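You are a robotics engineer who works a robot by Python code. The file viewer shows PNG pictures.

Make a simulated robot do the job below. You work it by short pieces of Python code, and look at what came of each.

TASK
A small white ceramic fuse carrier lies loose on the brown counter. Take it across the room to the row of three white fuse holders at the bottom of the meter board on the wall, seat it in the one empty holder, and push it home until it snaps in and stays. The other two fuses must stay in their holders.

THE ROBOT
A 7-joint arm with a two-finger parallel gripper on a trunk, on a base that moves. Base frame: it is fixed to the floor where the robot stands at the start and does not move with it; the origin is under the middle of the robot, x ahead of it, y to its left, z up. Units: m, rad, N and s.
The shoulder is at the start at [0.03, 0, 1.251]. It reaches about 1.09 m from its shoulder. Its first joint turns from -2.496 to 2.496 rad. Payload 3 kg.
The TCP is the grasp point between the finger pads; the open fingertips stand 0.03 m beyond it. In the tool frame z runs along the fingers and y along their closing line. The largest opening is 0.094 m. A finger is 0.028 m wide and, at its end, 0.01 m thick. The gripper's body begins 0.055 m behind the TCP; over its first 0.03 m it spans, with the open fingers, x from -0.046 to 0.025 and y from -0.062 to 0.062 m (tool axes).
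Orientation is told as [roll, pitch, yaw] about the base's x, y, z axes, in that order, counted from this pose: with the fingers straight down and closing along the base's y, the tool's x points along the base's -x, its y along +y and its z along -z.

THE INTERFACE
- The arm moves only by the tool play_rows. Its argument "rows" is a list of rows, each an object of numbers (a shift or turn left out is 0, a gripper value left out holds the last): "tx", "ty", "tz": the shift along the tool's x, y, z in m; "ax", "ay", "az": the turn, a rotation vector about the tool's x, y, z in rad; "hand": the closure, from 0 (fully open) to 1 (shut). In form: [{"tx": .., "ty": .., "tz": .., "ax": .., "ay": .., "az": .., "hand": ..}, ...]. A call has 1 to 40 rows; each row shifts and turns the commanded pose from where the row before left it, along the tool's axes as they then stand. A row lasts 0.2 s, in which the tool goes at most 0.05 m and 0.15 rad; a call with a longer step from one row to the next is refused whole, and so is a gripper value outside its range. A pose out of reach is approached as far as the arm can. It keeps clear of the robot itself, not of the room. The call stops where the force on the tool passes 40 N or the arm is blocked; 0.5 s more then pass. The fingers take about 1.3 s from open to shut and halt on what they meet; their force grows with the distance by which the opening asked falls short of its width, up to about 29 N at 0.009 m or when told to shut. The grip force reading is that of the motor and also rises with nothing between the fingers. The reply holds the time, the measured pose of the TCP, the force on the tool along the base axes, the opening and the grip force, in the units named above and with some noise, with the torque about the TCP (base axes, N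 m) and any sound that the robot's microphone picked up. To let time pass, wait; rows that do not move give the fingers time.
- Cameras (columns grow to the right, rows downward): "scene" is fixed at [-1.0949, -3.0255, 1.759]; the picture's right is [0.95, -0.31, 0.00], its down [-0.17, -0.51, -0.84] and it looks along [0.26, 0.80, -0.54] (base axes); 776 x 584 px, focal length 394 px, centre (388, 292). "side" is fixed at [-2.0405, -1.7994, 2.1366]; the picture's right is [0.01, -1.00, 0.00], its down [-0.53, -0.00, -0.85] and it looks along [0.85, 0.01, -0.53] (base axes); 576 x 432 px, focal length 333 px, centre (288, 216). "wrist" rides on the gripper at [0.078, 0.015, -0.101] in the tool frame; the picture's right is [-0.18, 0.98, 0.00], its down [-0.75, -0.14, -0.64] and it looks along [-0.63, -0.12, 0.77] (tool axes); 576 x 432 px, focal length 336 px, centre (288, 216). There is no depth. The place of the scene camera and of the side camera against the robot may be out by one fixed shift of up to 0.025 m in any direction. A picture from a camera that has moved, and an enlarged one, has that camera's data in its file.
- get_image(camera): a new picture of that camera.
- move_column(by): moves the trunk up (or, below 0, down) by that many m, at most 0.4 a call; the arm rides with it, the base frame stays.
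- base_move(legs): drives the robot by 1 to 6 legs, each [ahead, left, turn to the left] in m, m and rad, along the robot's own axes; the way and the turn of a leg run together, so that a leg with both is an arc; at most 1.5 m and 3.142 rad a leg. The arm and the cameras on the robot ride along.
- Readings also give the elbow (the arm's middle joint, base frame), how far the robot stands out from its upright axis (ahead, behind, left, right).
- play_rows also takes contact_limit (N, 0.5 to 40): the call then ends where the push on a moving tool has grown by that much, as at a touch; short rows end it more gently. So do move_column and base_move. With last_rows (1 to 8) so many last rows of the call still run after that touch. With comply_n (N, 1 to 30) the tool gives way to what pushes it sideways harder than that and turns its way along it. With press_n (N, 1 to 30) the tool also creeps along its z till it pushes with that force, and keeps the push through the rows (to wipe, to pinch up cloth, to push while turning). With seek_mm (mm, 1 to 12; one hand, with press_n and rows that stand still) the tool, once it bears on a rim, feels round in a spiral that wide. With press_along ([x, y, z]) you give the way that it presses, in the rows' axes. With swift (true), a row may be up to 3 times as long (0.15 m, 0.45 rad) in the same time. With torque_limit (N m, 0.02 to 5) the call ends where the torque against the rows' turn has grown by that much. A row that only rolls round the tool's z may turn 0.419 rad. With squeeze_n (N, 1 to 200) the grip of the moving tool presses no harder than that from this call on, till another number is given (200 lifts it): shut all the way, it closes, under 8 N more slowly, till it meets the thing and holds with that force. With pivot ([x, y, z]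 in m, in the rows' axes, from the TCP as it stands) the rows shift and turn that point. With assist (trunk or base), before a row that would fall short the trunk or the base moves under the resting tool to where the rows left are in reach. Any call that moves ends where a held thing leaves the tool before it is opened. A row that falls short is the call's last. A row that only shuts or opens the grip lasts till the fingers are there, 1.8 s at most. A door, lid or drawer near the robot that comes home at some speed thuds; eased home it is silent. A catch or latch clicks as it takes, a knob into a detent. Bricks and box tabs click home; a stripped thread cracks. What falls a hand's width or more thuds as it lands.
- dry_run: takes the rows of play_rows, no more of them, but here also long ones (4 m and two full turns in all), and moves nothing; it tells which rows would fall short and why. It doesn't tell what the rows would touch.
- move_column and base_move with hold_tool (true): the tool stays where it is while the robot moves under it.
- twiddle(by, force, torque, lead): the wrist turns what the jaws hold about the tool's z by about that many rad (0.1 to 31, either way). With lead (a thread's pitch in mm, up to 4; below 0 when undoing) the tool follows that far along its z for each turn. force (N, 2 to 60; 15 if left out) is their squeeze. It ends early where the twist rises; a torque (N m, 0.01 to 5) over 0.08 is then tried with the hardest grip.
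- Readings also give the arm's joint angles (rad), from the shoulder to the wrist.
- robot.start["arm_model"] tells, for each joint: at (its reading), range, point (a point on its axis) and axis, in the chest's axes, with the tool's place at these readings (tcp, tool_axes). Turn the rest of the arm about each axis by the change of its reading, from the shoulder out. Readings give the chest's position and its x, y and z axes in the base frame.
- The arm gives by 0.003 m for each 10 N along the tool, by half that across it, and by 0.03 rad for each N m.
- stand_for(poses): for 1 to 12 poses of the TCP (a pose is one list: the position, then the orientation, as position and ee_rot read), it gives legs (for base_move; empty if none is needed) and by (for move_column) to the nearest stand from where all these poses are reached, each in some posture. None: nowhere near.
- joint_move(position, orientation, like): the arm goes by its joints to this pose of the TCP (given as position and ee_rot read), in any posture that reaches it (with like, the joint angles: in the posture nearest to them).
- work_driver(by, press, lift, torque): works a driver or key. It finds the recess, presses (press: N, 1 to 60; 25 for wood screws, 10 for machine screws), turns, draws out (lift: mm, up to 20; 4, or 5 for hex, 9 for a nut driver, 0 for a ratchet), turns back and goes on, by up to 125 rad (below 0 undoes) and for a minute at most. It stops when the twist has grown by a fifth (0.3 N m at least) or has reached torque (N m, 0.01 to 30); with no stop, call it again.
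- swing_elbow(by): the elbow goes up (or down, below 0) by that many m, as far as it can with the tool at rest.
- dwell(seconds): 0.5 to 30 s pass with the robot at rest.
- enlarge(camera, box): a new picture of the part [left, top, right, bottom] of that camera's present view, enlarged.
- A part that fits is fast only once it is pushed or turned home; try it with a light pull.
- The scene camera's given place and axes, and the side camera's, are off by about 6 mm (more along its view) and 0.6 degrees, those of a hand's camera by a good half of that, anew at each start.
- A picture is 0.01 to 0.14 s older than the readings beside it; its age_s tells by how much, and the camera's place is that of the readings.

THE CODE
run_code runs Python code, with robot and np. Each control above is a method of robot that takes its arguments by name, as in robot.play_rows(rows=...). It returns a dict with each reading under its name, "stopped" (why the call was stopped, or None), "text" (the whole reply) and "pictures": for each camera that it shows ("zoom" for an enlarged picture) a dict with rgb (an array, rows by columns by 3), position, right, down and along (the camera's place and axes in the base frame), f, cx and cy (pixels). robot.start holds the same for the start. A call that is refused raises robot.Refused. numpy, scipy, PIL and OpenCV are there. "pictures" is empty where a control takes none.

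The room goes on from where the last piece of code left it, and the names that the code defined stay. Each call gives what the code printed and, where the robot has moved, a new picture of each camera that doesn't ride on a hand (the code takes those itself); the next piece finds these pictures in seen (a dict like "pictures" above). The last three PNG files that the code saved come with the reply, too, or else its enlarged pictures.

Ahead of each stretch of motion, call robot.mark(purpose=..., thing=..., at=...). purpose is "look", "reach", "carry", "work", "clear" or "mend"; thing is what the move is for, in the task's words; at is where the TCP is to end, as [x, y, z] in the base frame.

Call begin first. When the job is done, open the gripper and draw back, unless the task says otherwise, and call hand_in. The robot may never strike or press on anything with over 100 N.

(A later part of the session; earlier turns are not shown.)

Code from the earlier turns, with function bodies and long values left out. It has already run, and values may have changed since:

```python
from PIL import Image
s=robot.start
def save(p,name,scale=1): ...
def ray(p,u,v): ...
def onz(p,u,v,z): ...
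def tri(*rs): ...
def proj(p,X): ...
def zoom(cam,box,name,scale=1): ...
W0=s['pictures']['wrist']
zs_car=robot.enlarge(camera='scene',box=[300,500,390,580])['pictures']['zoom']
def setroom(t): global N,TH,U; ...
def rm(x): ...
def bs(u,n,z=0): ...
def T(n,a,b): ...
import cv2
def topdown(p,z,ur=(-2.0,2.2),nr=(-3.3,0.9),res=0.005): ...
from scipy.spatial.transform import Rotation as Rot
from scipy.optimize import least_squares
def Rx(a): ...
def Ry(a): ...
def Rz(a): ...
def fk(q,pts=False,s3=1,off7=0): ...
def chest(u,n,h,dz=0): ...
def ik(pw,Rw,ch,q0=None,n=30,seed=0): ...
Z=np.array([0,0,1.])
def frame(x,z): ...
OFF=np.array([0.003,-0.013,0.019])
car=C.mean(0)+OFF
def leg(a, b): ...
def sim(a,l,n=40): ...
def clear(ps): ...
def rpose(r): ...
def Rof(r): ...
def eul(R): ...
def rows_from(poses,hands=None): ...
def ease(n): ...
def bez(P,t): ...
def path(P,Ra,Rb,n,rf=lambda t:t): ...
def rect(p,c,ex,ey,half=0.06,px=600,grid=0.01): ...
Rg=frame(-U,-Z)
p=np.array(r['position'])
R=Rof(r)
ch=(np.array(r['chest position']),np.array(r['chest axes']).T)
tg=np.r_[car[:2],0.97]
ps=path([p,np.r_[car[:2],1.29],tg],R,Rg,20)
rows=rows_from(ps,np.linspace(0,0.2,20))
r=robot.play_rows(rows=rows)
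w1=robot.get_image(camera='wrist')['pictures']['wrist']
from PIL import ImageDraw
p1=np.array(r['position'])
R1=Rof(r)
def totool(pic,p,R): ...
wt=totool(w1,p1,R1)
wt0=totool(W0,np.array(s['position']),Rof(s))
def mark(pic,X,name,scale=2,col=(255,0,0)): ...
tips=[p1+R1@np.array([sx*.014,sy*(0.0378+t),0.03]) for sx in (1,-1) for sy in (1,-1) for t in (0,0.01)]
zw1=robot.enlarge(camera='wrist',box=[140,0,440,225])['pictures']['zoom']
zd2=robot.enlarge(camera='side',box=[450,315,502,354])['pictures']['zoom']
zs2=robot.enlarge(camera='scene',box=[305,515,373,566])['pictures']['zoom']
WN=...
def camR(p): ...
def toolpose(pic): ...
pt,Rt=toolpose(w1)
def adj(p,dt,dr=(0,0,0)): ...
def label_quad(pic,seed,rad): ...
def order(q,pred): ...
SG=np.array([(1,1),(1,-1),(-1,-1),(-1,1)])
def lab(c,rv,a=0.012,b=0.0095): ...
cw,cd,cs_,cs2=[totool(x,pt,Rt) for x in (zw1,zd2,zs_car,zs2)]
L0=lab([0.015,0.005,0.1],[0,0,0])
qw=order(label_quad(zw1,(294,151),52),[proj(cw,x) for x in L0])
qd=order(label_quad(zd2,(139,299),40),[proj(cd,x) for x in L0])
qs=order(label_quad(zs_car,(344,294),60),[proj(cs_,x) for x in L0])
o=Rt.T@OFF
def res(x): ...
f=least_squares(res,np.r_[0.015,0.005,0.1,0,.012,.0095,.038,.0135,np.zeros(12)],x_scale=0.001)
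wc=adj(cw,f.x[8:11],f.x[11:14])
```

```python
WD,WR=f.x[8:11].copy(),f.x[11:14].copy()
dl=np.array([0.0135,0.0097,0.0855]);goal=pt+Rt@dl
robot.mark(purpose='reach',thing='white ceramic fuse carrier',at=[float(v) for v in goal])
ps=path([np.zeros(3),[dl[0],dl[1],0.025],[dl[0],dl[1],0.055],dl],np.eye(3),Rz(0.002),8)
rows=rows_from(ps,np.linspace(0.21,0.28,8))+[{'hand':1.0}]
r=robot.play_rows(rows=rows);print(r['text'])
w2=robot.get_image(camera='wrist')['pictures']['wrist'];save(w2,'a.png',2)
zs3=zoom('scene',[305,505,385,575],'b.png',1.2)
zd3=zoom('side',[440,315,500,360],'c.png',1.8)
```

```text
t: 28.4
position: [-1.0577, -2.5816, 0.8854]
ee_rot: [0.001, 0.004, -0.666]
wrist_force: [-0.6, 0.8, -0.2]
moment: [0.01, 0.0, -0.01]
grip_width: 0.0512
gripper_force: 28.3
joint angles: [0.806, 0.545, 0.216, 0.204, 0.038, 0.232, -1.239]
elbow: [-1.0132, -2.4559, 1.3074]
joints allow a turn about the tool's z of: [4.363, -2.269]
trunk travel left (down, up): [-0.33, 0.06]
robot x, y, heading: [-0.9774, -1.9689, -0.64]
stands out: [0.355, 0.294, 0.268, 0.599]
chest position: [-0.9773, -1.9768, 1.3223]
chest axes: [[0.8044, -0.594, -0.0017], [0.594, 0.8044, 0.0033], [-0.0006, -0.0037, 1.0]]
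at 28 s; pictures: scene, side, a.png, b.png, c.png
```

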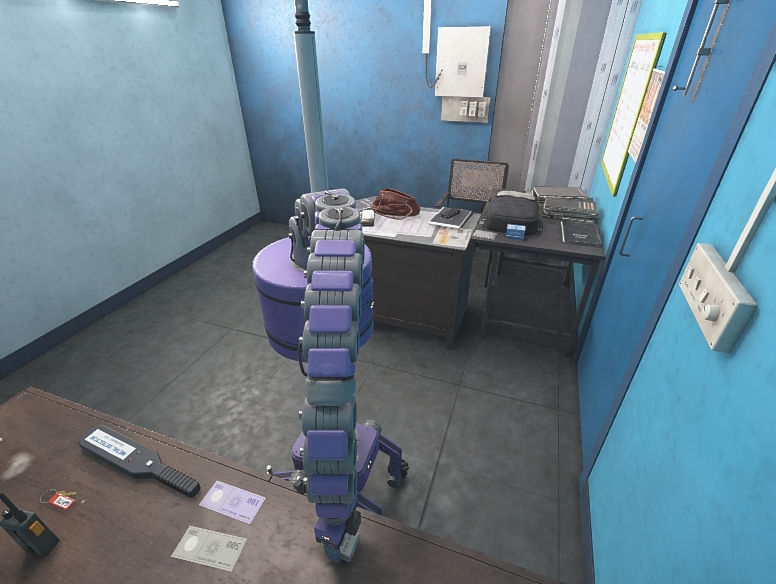

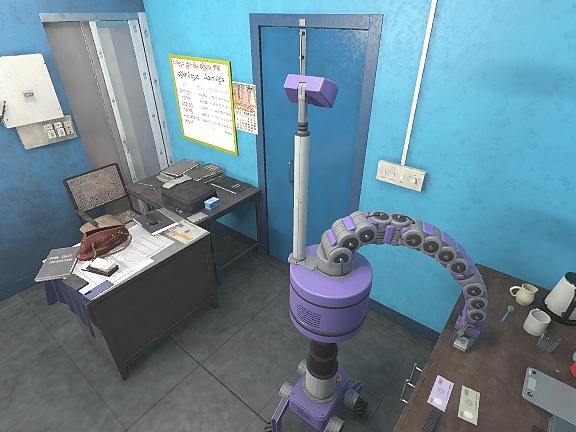

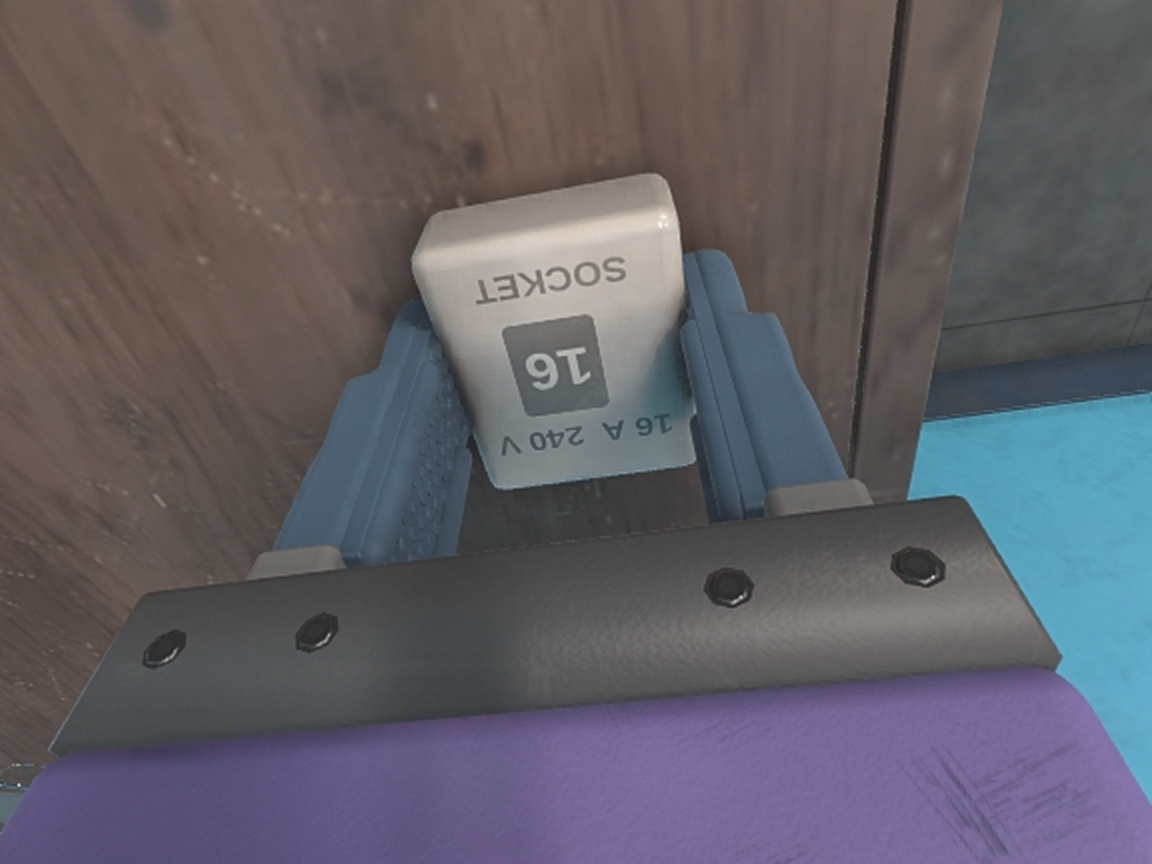

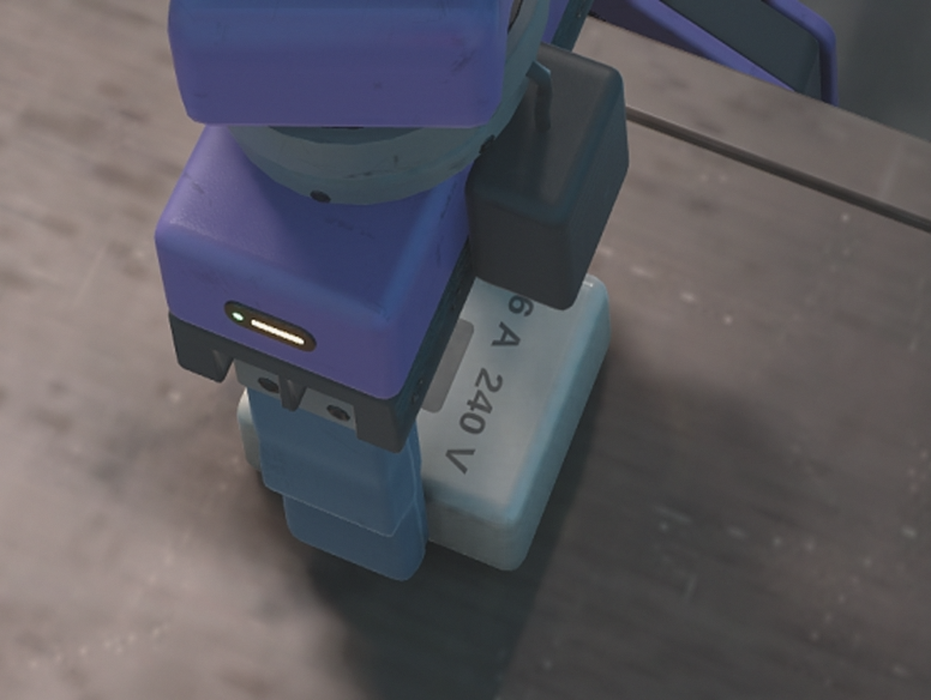

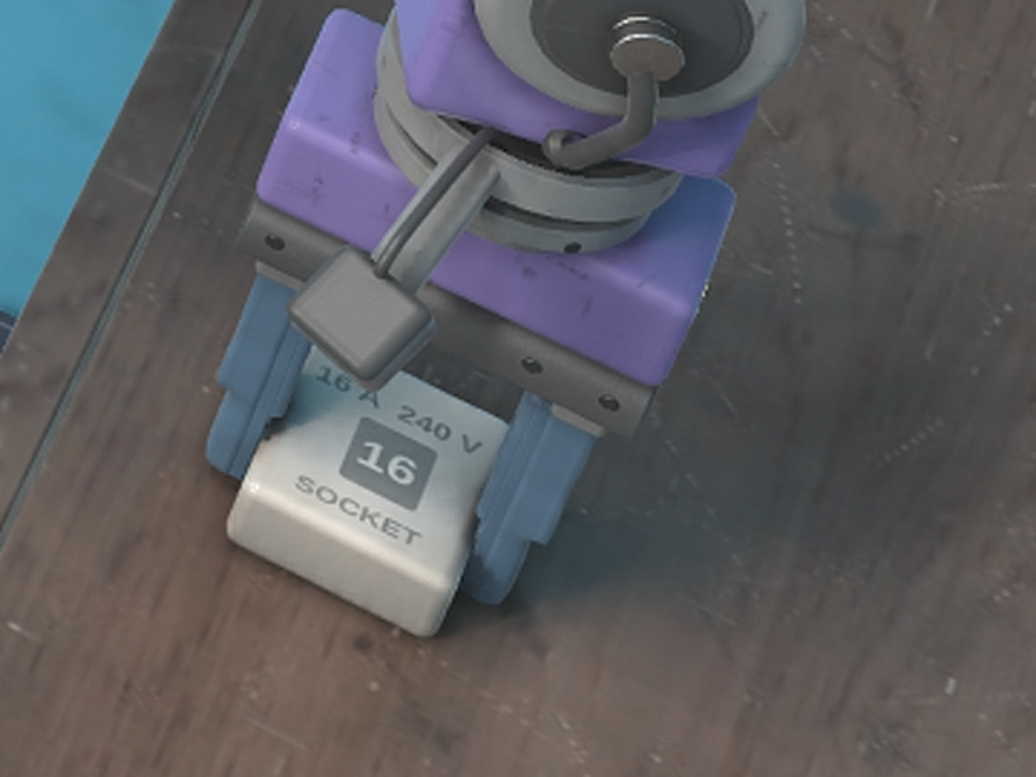

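```python
def wtool(pic):
    q=dict(pic);q.update({k:v.copy() for k,v in WN.items()});return adj(q,WD,WR)
def inhand():
    z=robot.enlarge(camera='wrist',box=[160,70,400,250])['pictures']['zoom'];c=wtool(z)
    L0=lab([0.002,-0.002,0.013],[0,0,0]);pr=[proj(c,x) for x in L0];m=np.mean(pr,0)
    q=order(label_quad(z,(float(m[0]),float(m[1])),76),pr)
    ff=least_squares(lambda x:np.concatenate([proj(c,X)-u for X,u in zip(lab(x[:3],x[3:],0.0118,0.0095),q)]+[x[3:]/0.05]),np.r_[0.002,-0.002,0.013,0,0,0],x_scale=0.001)
    return ff.x,np.abs(ff.fun).max(),c
ih0=inhand();print(ih0[:2])
Image.fromarray(rect(ih0[2],[0,0,ih0[0][2]],np.array([0,1.,0]),np.array([1.,0,0]),half=0.05,px=1000)).save('a.png')
p2,R2=toolpose(w2)
CA=np.array(r['chest axes']).T;hd=np.arctan2(CA[1,0],CA[0,0]);Rb=Rz(hd);pb=np.r_[r['chest position'][:2],0]
Rc=Rb@frame(-Z,np.array([0,1.,0]));pc=pb+Rb@np.array([0.62,0.13,1.281])
ctrl=[p2,p2+[0,0,0.35],pb+Rb@np.array([0.62,-0.3,1.281]),pc]
sm=lambda t:(lambda x:x*x*(3-2*x))(np.clip((t-0.08)/0.92,0,1))
ps=path(ctrl,R2,Rc,32,sm);rows=rows_from(ps)
print(max(np.linalg.norm([d['tx'],d['ty'],d['tz']]) for d in rows),max(np.linalg.norm([d['ax'],d['ay'],d['az']]) for d in rows))
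print(robot.dry_run(rows=rows+[{'tz':0.04}]*8)['text'])
ch=(np.array(r['chest position']),CA);q=np.array(r['joint angles'])
for i,(pp,RR) in enumerate(ps+[(pc+Rc[:,2]*d,Rc) for d in (0.07,0.14,0.21,0.28)]):
    o_=ik(pp,RR,ch,q0=q)
    if o_: q=o_[0][1]
    if i%2==0: print(i,len(o_),np.round(q,2))
```

```text
Traceback (most recent call last):
  File "code20", line 10, in <module>
    ih0=inhand();print(ih0[:2])
  File "code20", line 7, in inhand
    q=order(label_quad(z,(float(m[0]),float(m[1])),76),pr)
            ~~~~~~~~~~^^^^^^^^^^^^^^^^^^^^^^^^^^^^^^^^
  File "code18", line 22, in label_quad
    k=max(cs,key=cv2.contourArea);hull=cv2.convexHull(k)
ValueError: max() iterable argument is empty
at 28 s; pictures: 050_zoom.png
```

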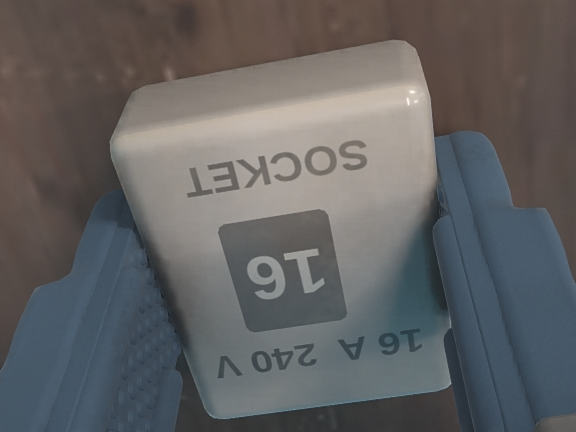

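```python
from scipy.ndimage import map_coordinates,gaussian_filter,gaussian_filter1d
def refine_quad(pic,q,w=10,sign=1,its=3):
    g=gaussian_filter(np.asarray(pic['rgb']).astype(float).mean(2),0.8);q=np.array(q,float)
    for it in range(its):
        Ls=[];c=q.mean(0);ww=w if it==0 else max(3,w/2)
        for i in range(4):
            a,b=q[i],q[(i+1)%4];d=(b-a)/np.linalg.norm(b-a);n=np.array([-d[1],d[0]])
            if n@(a-c)<0:n=-n
            P=[];ss=np.arange(-ww,ww,.1)
            for t in np.linspace(.18,.82,25):
                X=a+(b-a)*t+ss[:,None]*n;v=map_coordinates(g,[X[:,1]-.5,X[:,0]-.5],order=1,mode='nearest')
                P.append(X[np.argmax(sign*gaussian_filter1d(v,8,order=1))])
            vx,vy,x0,y0=cv2.fitLine(np.array(P,np.float32),cv2.DIST_HUBER,0.5,.01,.01).ravel();Ls.append(np.array([-vy,vx,vy*x0-vx*y0],float))
        q=np.array([(lambda x:x[:2]/x[2])(np.cross(Ls[i-1],Ls[i])) for i in range(4)])
    return q
def inhand():
    z=robot.enlarge(camera='wrist',box=[160,70,400,250])['pictures']['zoom'];c=wtool(z)
    q=refine_quad(z,[(327,208),(217,226),(247,333),(348,320)])
    ff=least_squares(lambda x:np.concatenate([(proj(c,X)-u)/.3 for X,u in zip(lab(x[:3],x[3:],0.0118,0.0095),q)]+[x[3:]/0.05]),np.r_[0.002,-0.002,0.013,0,0,0],x_scale=0.001)
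    return ff.x,q,c
ih0=inhand();print(ih0[:2])
Image.fromarray(rect(ih0[2],[0,0,ih0[0][2]],np.array([0,1.,0]),np.array([1.,0,0]),half=0.05,px=1000)).save('a.png')
p2,R2=toolpose(w2)
CA=np.array(r['chest axes']).T;hd=np.arctan2(CA[1,0],CA[0,0]);Rb=Rz(hd);pb=np.r_[r['chest position'][:2],0]
Rc=Rb@frame(-Z,np.array([0,1.,0]));pc=pb+Rb@np.array([0.62,0.13,1.281])
ctrl=[p2,p2+[0,0,0.35],pb+Rb@np.array([0.62,-0.3,1.281]),pc]
sm=lambda t:(lambda x:x*x*(3-2*x))(np.clip((t-0.08)/0.92,0,1))
ps=path(ctrl,R2,Rc,32,sm);rows=rows_from(ps)
print(max(np.linalg.norm([d['tx'],d['ty'],d['tz']]) for d in rows),max(np.linalg.norm([d['ax'],d['ay'],d['az']]) for d in rows))
print(robot.dry_run(rows=rows+[{'tz':0.04}]*8)['text'])
ch=(np.array(r['chest position']),CA);q=np.array(r['joint angles'])
for i,(pp,RR) in enumerate(ps+[(pc+Rc[:,2]*d,Rc) for d in (0.07,0.14,0.21,0.28)]):
    o_=ik(pp,RR,ch,q0=q)
    if o_: q=o_[0][1]
    if i%2==0: print(i,len(o_),np.round(q,2))
```

```text
(array([ 0.0015, -0.0023,  0.0122, -0.006 , -0.01  , -0.0024]), array([[326.7313, 207.8044],
       [215.9253, 225.7403],
       [248.1705, 333.3905],
       [348.3779, 319.0808]]))
0.04612874089541142 0.14304542999995304
every row is in reach
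0 1 [ 1.07  0.54  0.03  0.22 -0.    0.22 -1.09]
2 1 [ 1.06  0.53  0.03  0.23 -0.    0.22 -1.1 ]
4 1 [ 1.03  0.5   0.05  0.25 -0.02  0.22 -1.1 ]
6 1 [ 0.96  0.45  0.11  0.27 -0.07  0.23 -1.09]
8 1 [ 0.89  0.41  0.16  0.29 -0.1   0.25 -1.12]
10 1 [ 0.88  0.37  0.16  0.3  -0.01  0.3  -1.24]
12 1 [ 0.88  0.34  0.15  0.29  0.15  0.35 -1.42]
14 1 [ 0.89  0.34  0.13  0.28  0.34  0.42 -1.6 ]
16 1 [ 0.9   0.35  0.09  0.27  0.54  0.48 -1.76]
18 1 [ 0.89  0.36  0.04  0.26  0.73  0.54 -1.9 ]
20 1 [ 0.89  0.38 -0.03  0.25  0.94  0.58 -2.02]
22 1 [ 1.1   0.41 -0.28  0.22  1.3   0.61 -2.06]
24 1 [ 1.08  0.43 -0.36  0.2   1.46  0.61 -2.11]
26 1 [ 0.97  0.44 -0.38  0.2   1.56  0.6  -2.19]
28 1 [ 0.85  0.43 -0.38  0.23  1.64  0.59 -2.27]
30 1 [ 0.75  0.42 -0.36  0.25  1.68  0.58 -2.32]
32 1 [ 0.71  0.41 -0.35  0.26  1.7   0.58 -2.34]
34 1 [-0.3   0.4   0.29  0.3   1.25  0.53 -2.43]
36 1 [-0.56  0.42  0.3   0.27  1.45  0.48 -2.38]
at 28 s; pictures: scene, side, a.png
```

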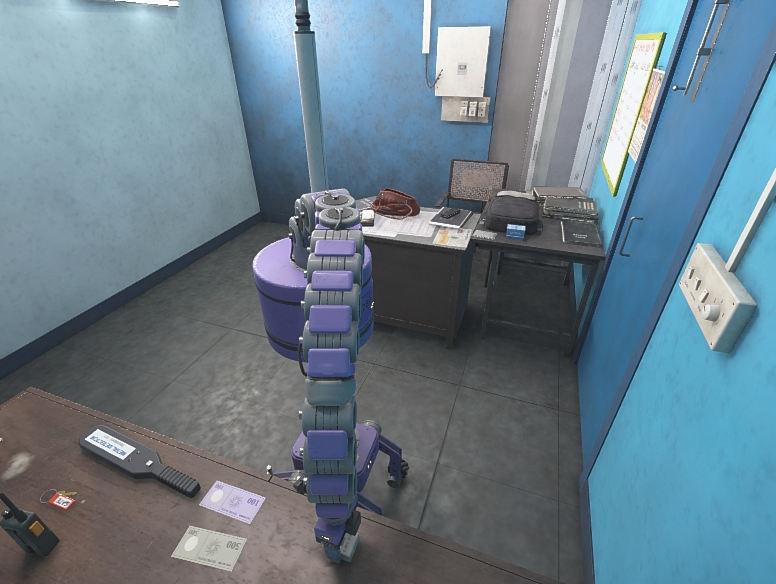

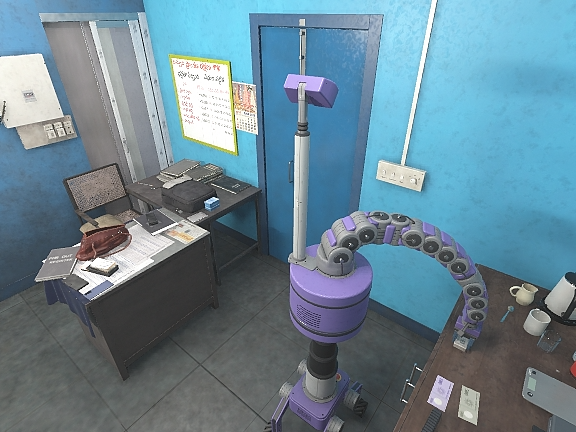

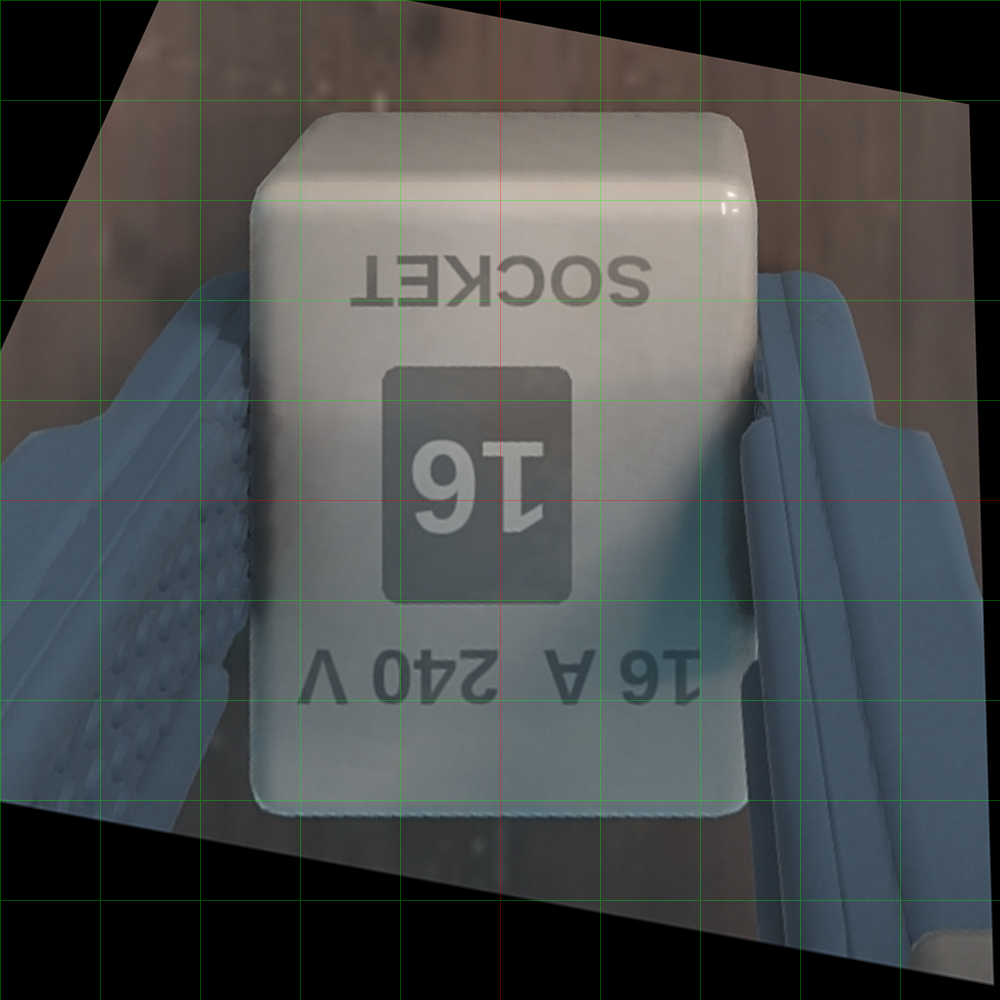

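```python
pc=pb+Rb@np.array([0.62,0.16,1.281])
ctrl=[p2,p2+[0,0,0.35],pb+Rb@np.array([0.62,-0.28,1.281]),pc]
ps=path(ctrl,R2,Rc,34,sm);rows=rows_from(ps)
assert 'every row' in robot.dry_run(rows=rows)['text']
HOLD=bs(0.543,0.464,1.281)
robot.mark(purpose='carry',thing='white ceramic fuse carrier',at=[float(v) for v in pc])
r=robot.play_rows(rows=rows);print(r['text']);print(pc,eul(Rc))
ih=inhand();print(ih[:2])
zs3=zoom('scene',[400,180,560,300],'a.png',1.2)
zd3=zoom('side',[320,170,420,245],'b.png',1.8)
```

```text
t: 36.3
position: [-0.386, -2.2185, 1.2813]
ee_rot: [-0.806, -1.569, 1.736]
wrist_force: [-0.2, -0.5, -0.9]
moment: [-0.02, 0.03, -0.01]
grip_width: 0.0512
gripper_force: 28.4
joint angles: [-0.115, 0.401, 0.305, 0.284, 1.093, 0.578, -2.4]
elbow: [-0.6687, -2.3343, 1.4512]
joints allow a turn about the tool's z of: [5.411, -0.698]
trunk travel left (down, up): [-0.33, 0.06]
robot x, y, heading: [-0.9774, -1.9689, -0.64]
stands out: [0.691, 0.293, 0.268, 0.264]
chest position: [-0.9731, -1.9731, 1.3241]
chest axes: [[0.8045, -0.594, -0.0031], [0.594, 0.8045, -0.0001], [0.0025, -0.0017, 1.0]]
solution.py:74: UserWarning: Gimbal lock detected. Setting third angle to zero since it is not possible to uniquely determine all angles.
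[-0.3835 -2.2164  1.281 ] [ 0.9347 -1.5708  0.    ]
(array([ 0.0016, -0.0023,  0.0121, -0.0069, -0.0095, -0.0018]), array([[326.7208, 207.7011],
       [215.8709, 225.4813],
       [248.0453, 333.2337],
       [348.3448, 318.9622]]))
at 36 s; pictures: scene, side, a.png, b.png
```

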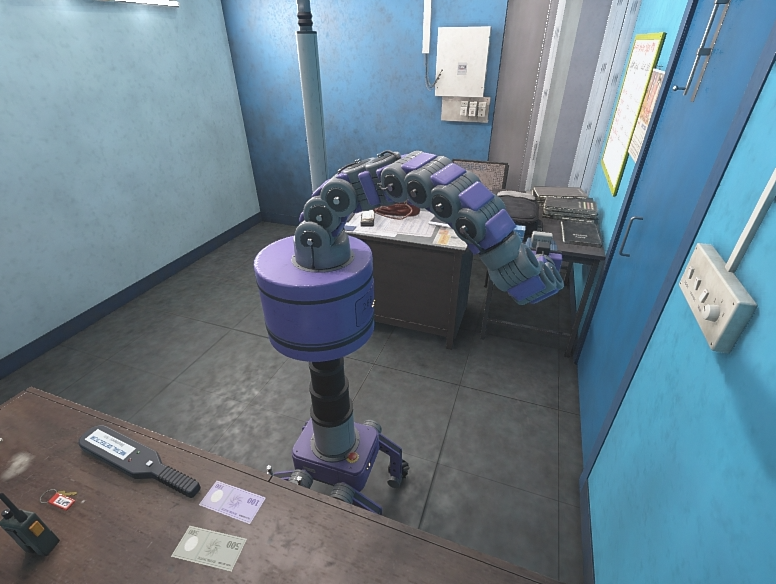

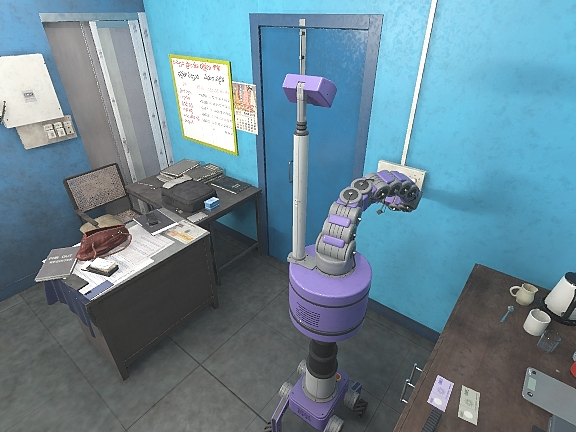

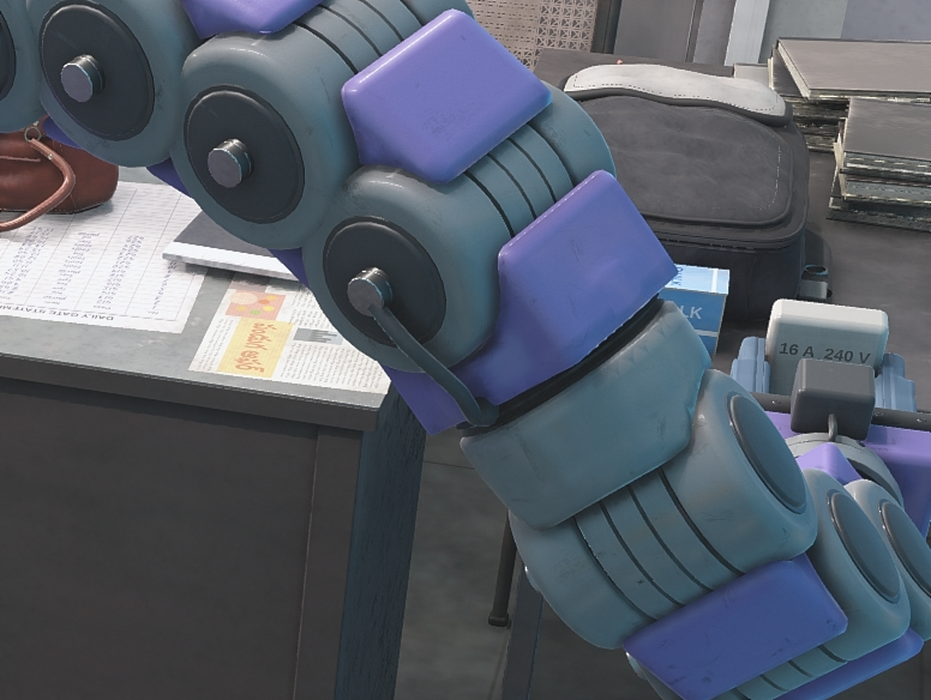

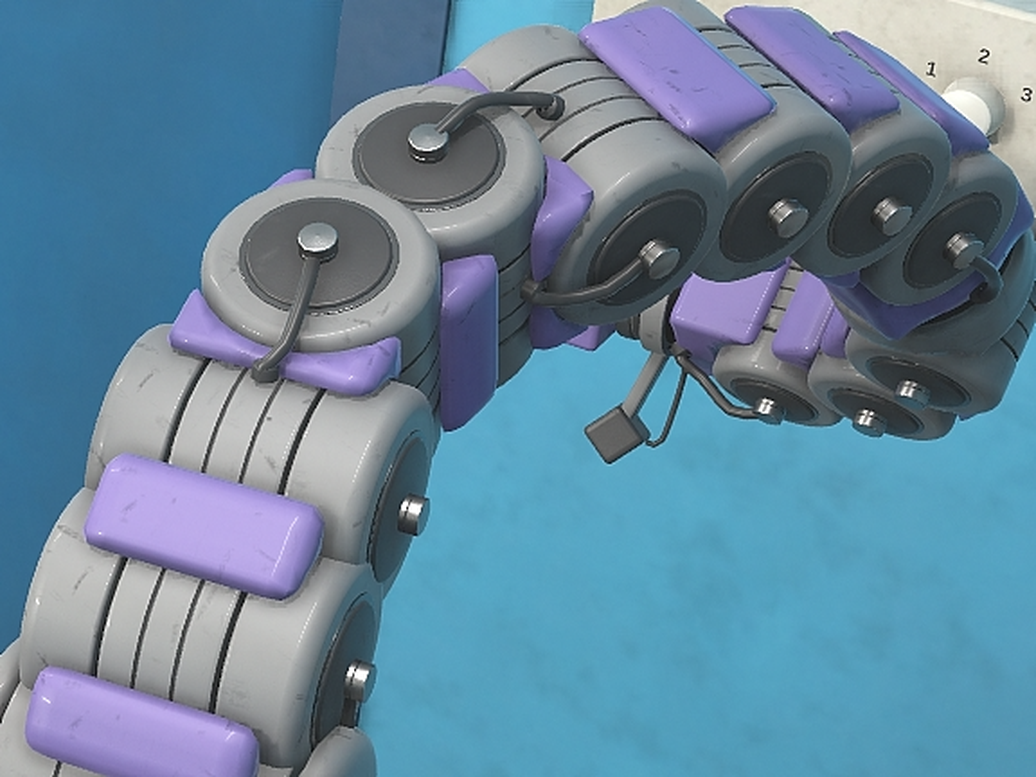

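```python
p0=rpose(r);A=(-0.72,-1.27,0);B=(-0.72,0.05,0)
for a,b in ((p0,A),(A,B),(B,(-0.08,0.06,0))): print(np.round(leg(a,b),3),clear(sim(a,leg(a,b))))
robot.mark(purpose='carry',thing='white ceramic fuse carrier',at=[float(v) for v in HOLD])
r=robot.base_move(legs=[leg(p0,A),leg(A,B)]);print(r['text']);print(rpose(r))
w=robot.get_image(camera='wrist')['pictures']['wrist'];save(w,'a.png',1.5)
zq=zoom('side',[0,150,180,380],'b.png',1.8)
zq2=zoom('scene',[410,140,530,230],'c.png',1.2)
```

```text
[-1.153  0.897 -0.024] {'desk': (0.155, 34), 'book': (0.335, 39), 'wall': (1.55, 39), 'counter': (0.152, 0), 'chair': (1.25, 39), 'lw': (0.81, 39)}
[0.   1.32 0.  ] {'desk': (0.24, 0), 'book': (0.15, 9), 'wall': (0.23, 39), 'counter': (1.054, 0), 'chair': (0.75, 30), 'lw': (0.81, 0)}
[0.64 0.01 0.  ] {'desk': (0.184, 14), 'book': (0.202, 8), 'wall': (0.22, 39), 'counter': (2.34, 0), 'chair': (0.11, 39), 'lw': (0.826, 0)}
t: 49.8
position: [0.05, 0.175, 1.2814]
ee_rot: [-0.844, -1.569, 1.724]
wrist_force: [0.4, -0.2, -1.5]
moment: [-0.03, 0.05, -0.04]
grip_width: 0.0512
gripper_force: 28.9
joint angles: [-0.115, 0.401, 0.305, 0.283, 1.094, 0.578, -2.396]
elbow: [-0.2368, 0.0775, 1.4526]
trunk travel left (down, up): [-0.331, 0.059]
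robot x, y, heading: [-0.5315, 0.454, -0.687]
stands out: [0.692, 0.29, 0.266, 0.261]
chest position: [-0.5232, 0.4542, 1.322]
chest axes: [[0.7723, -0.6353, -0.0031], [0.6353, 0.7723, -0.0007], [0.0028, -0.0014, 1.0]]
[-0.6984  0.0298 -0.0227]
at 50 s; pictures: scene, side, a.png, b.png, c.png
```

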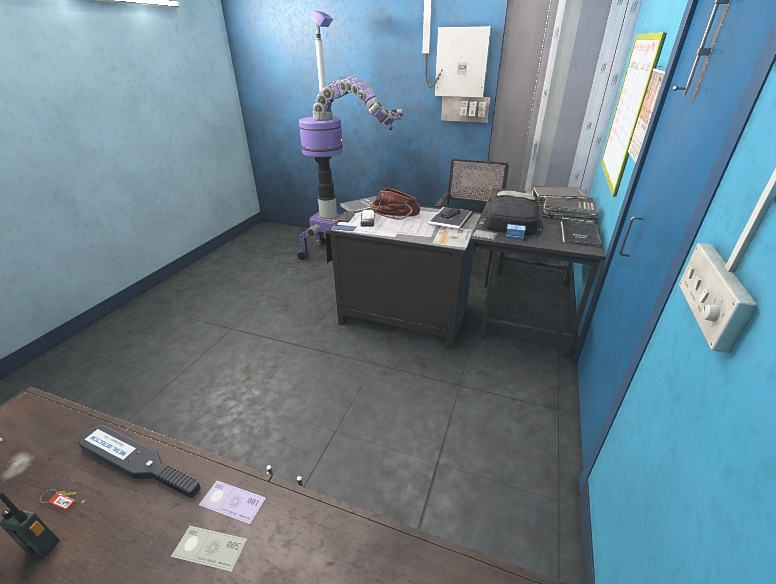

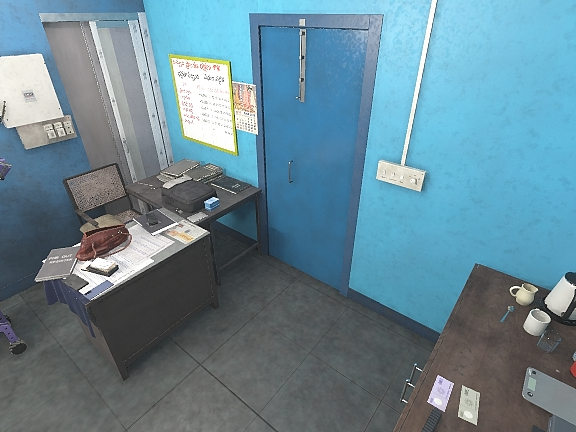

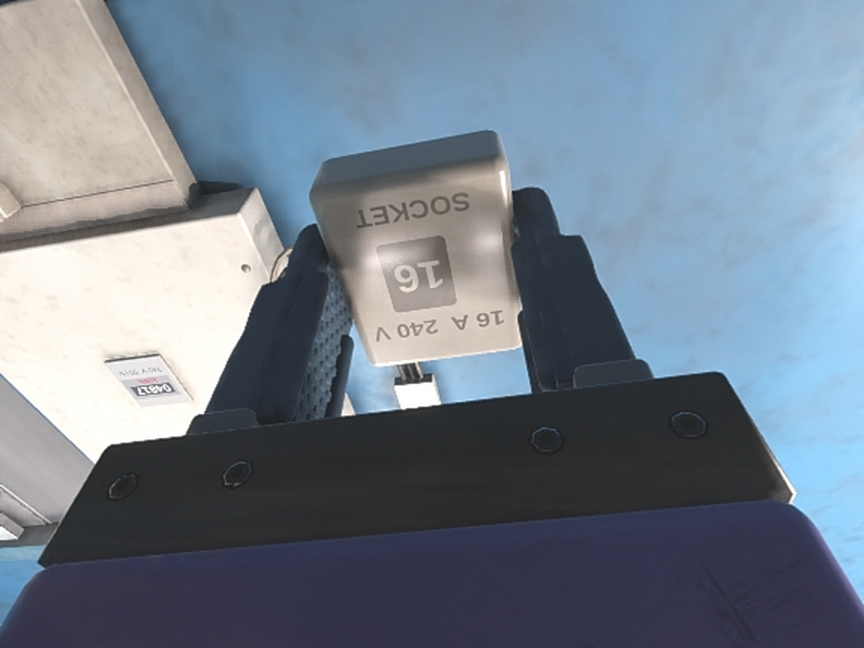

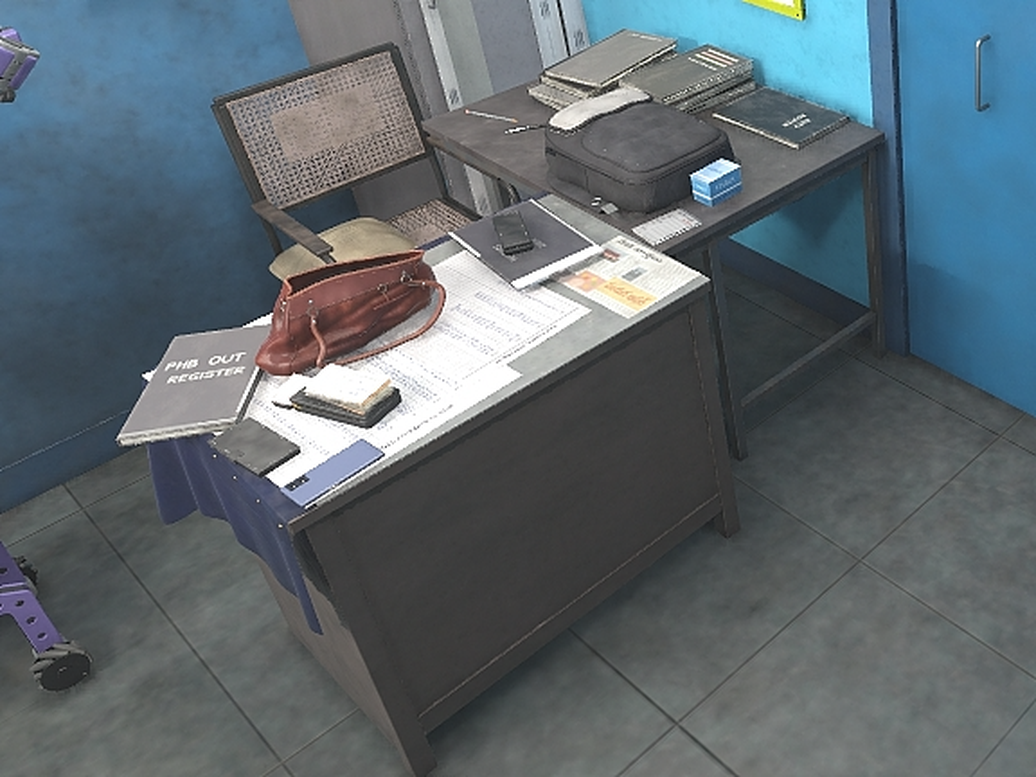

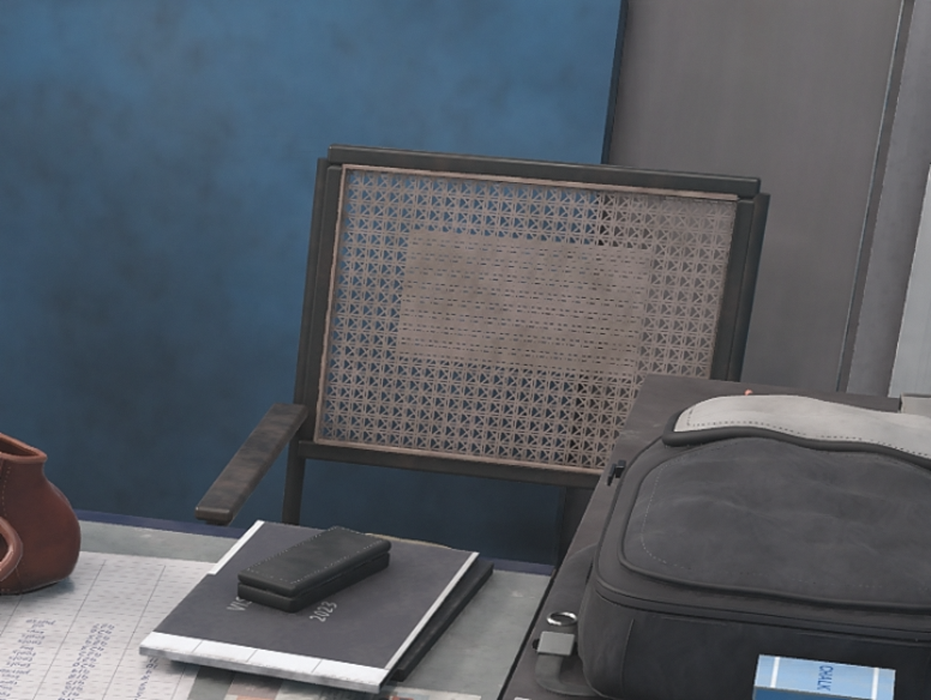

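```python
p0=rpose(r)
robot.mark(purpose='carry',thing='white ceramic fuse carrier',at=[float(v) for v in HOLD])
r=robot.base_move(legs=[leg(p0,(-0.10,0.06,0))]);print(r['text']);print(rpose(r),rm(r['position']))
w3=robot.get_image(camera='wrist')['pictures']['wrist'];save(w3,'a.png',2)
zw3=zoom('wrist',[220,0,460,130],'b.png',2)
zd4=zoom('side',[20,105,100,165],'c.png',1.8)
```

```text
t: 53.4
position: [0.5447, -0.1565, 1.2822]
ee_rot: [-0.494, -1.57, 1.396]
wrist_force: [0.9, 0.9, -1.1]
moment: [0.0, 0.03, -0.02]
grip_width: 0.0512
gripper_force: 28.4
joint angles: [-0.115, 0.401, 0.305, 0.284, 1.094, 0.578, -2.398]
elbow: [0.2614, -0.257, 1.451]
trunk travel left (down, up): [-0.331, 0.059]
robot x, y, heading: [-0.0408, 0.1104, -0.671]
stands out: [0.692, 0.295, 0.265, 0.261]
chest position: [-0.0353, 0.1062, 1.3228]
chest axes: [[0.7857, -0.6186, -0.0034], [0.6186, 0.7857, -0.0003], [0.0028, -0.0019, 1.0]]
[-0.1002  0.0618 -0.0067] [0.5254 0.2126 1.2822]
at 53 s; pictures: scene, side, a.png, b.png, c.png
```

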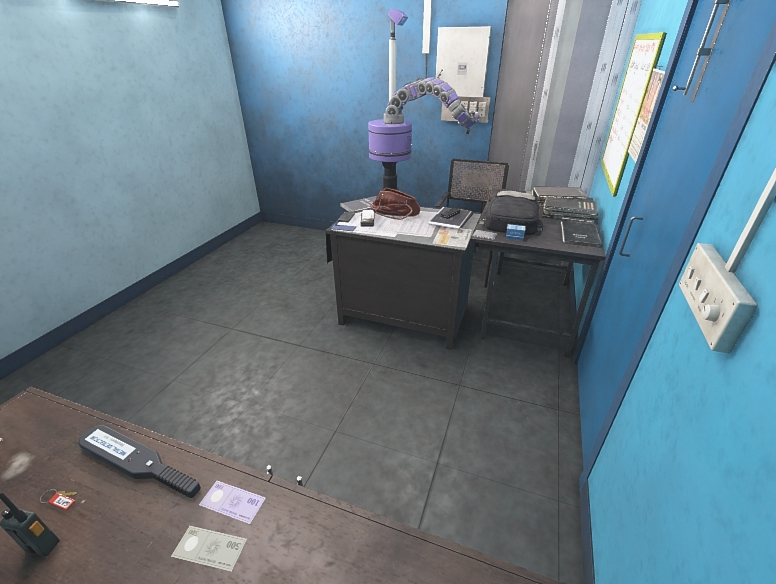

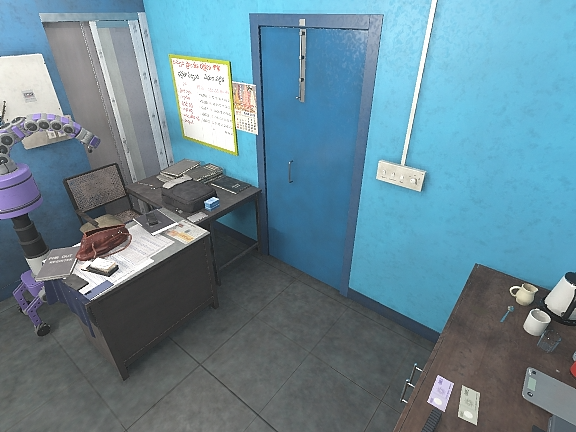

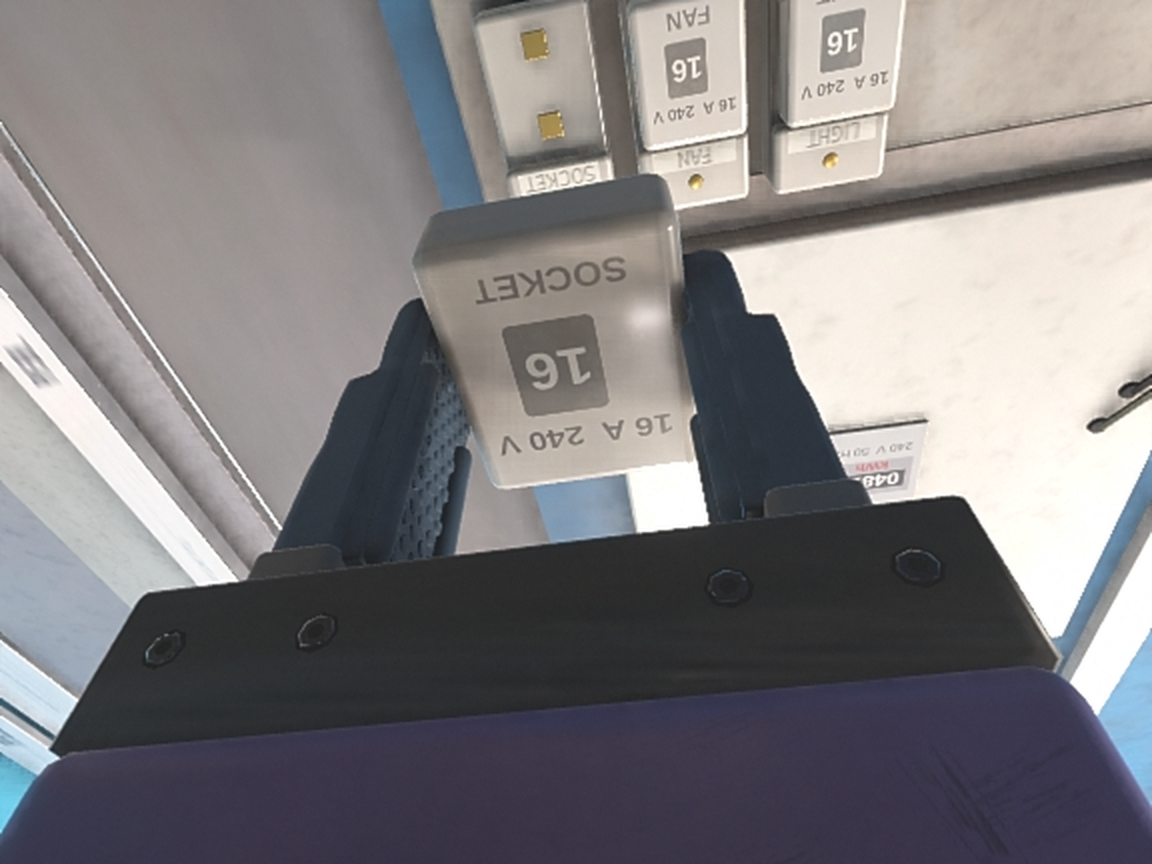

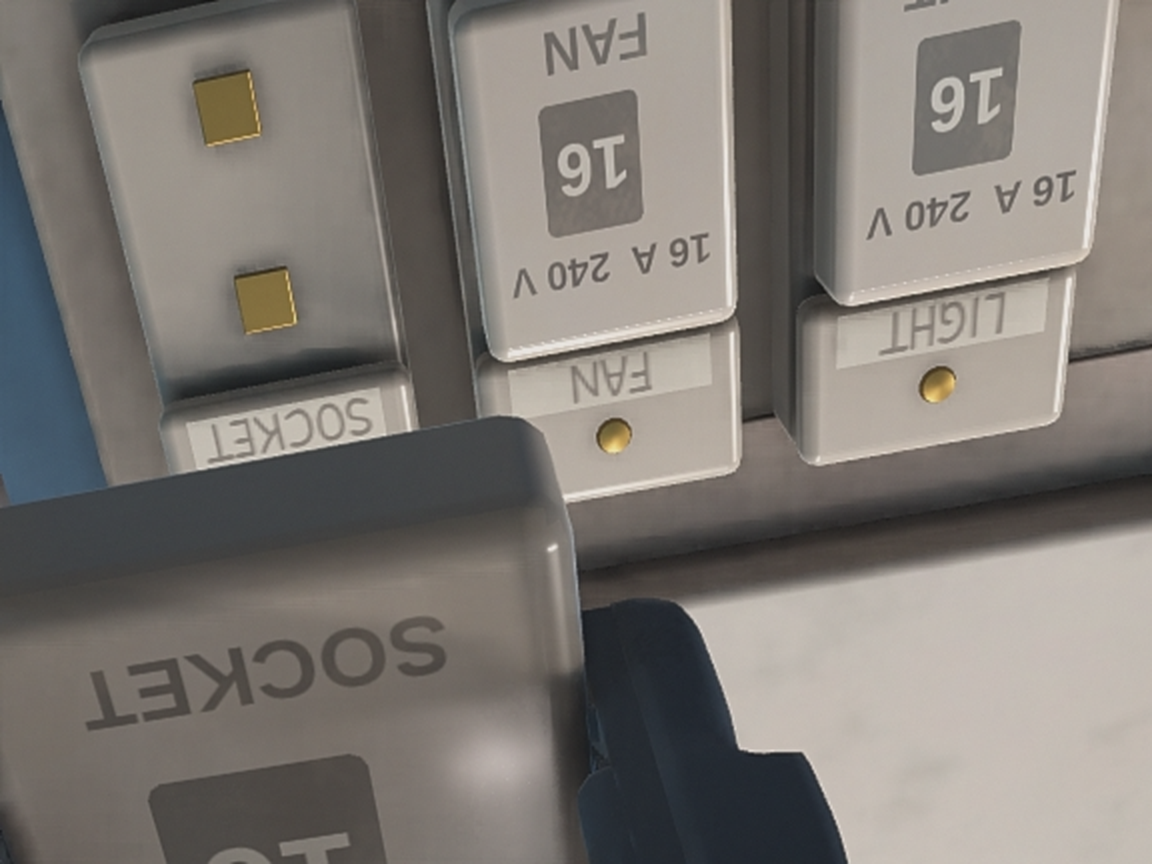

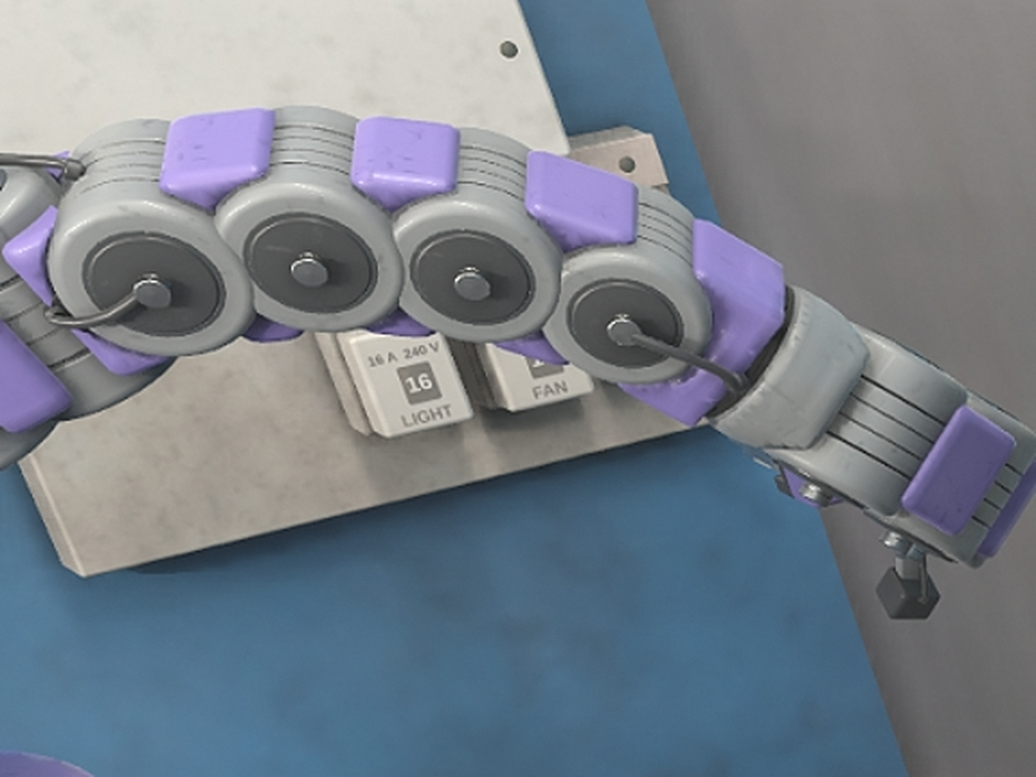

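```python
def wbase(pic):
    p,R=toolpose(pic);c=wtool(pic);q=dict(c);q['position']=p+R@c['position']
    for k in ('right','down','along'): q[k]=R@c[k]
    return q
p3,R3=toolpose(w3);print(rm(p3))
Ri=frame(-Z,N);print('tool vs ideal',Rot.from_matrix(R3.T@Ri).as_rotvec())
c3=wbase(zw3)
qF=refine_quad(zw3,np.array([(636,87),(537,106),(548,239),(644,220)])/2,w=4)
qL=refine_quad(zw3,np.array([(1022,18),(918,38),(911,177),(1011,157)])/2,w=4)
def labw(c,M): return [c+M@np.array([i*.0118,j*.0095,0]) for i,j in SG]
def fitlab(obs,free=False):
    def e(x):
        M=Ri@Rot.from_rotvec(x[4:7]).as_matrix();o=[]
        for cam,k,q in obs:
            for X,u in zip(labw(bs(*x[:3])+M[:,1]*x[3]*k,M),q): o+=list((proj(cam,X)-u)/.3)
        return np.r_[o,x[4:7]/(0.05 if free else 0.001)]
    return least_squares(e,[.545,.476,1.28,.072,0,0,0],x_scale=.001)
for fr in (False,True):
    ff=fitlab([(c3,1,qF),(c3,2,qL)],fr);print(ff.x,np.round(ff.fun,1))
ff=fitlab([(c3,1,qF),(c3,2,qL)])
def onn(p,u,v,n):
    o,d=ray(p,u,v);return rm(o+d*(n-o@N)/(d@N))
for a in ((227,108),(266,301)): print(onn(c3,a[0]/2,a[1]/2,ff.x[1]+0.022))
cc=bs(ff.x[0]-0.0023,ff.x[1],ff.x[2]+0.0016)
Image.fromarray(np.hstack([rect(c3,cc-U*ff.x[3],U,Z,half=.06),rect(c3,cc+N*0.023,U,Z,half=.06)])).save('a.png')
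```

```text
[0.5274 0.2128 1.2812]
tool vs ideal [-0.0078 -0.0012  0.003 ]
[ 0.5462  0.4614  1.281   0.0712 -0.002  -0.0003  0.0079] [ 2.2  5.2  1.4  3.  -0.6  2.  -0.4  4.5  1.2 -2.7  0.5 -4.7 -2.7 -4.6
 -1.8 -2.3 -2.  -0.3  7.9]
[ 0.5462  0.4671  1.2813  0.0716 -0.0286 -0.0626  0.0118] [ 0.7  2.8  1.4 -1.2 -0.5 -1.6 -1.1  2.7  0.3  0.6 -0.3 -3.  -1.  -2.1
  0.4  1.9 -0.6 -1.3  0.2]
[0.5457 0.4834 1.2623]
[0.5454 0.4834 1.3004]
at 53 s; pictures: a.png
```

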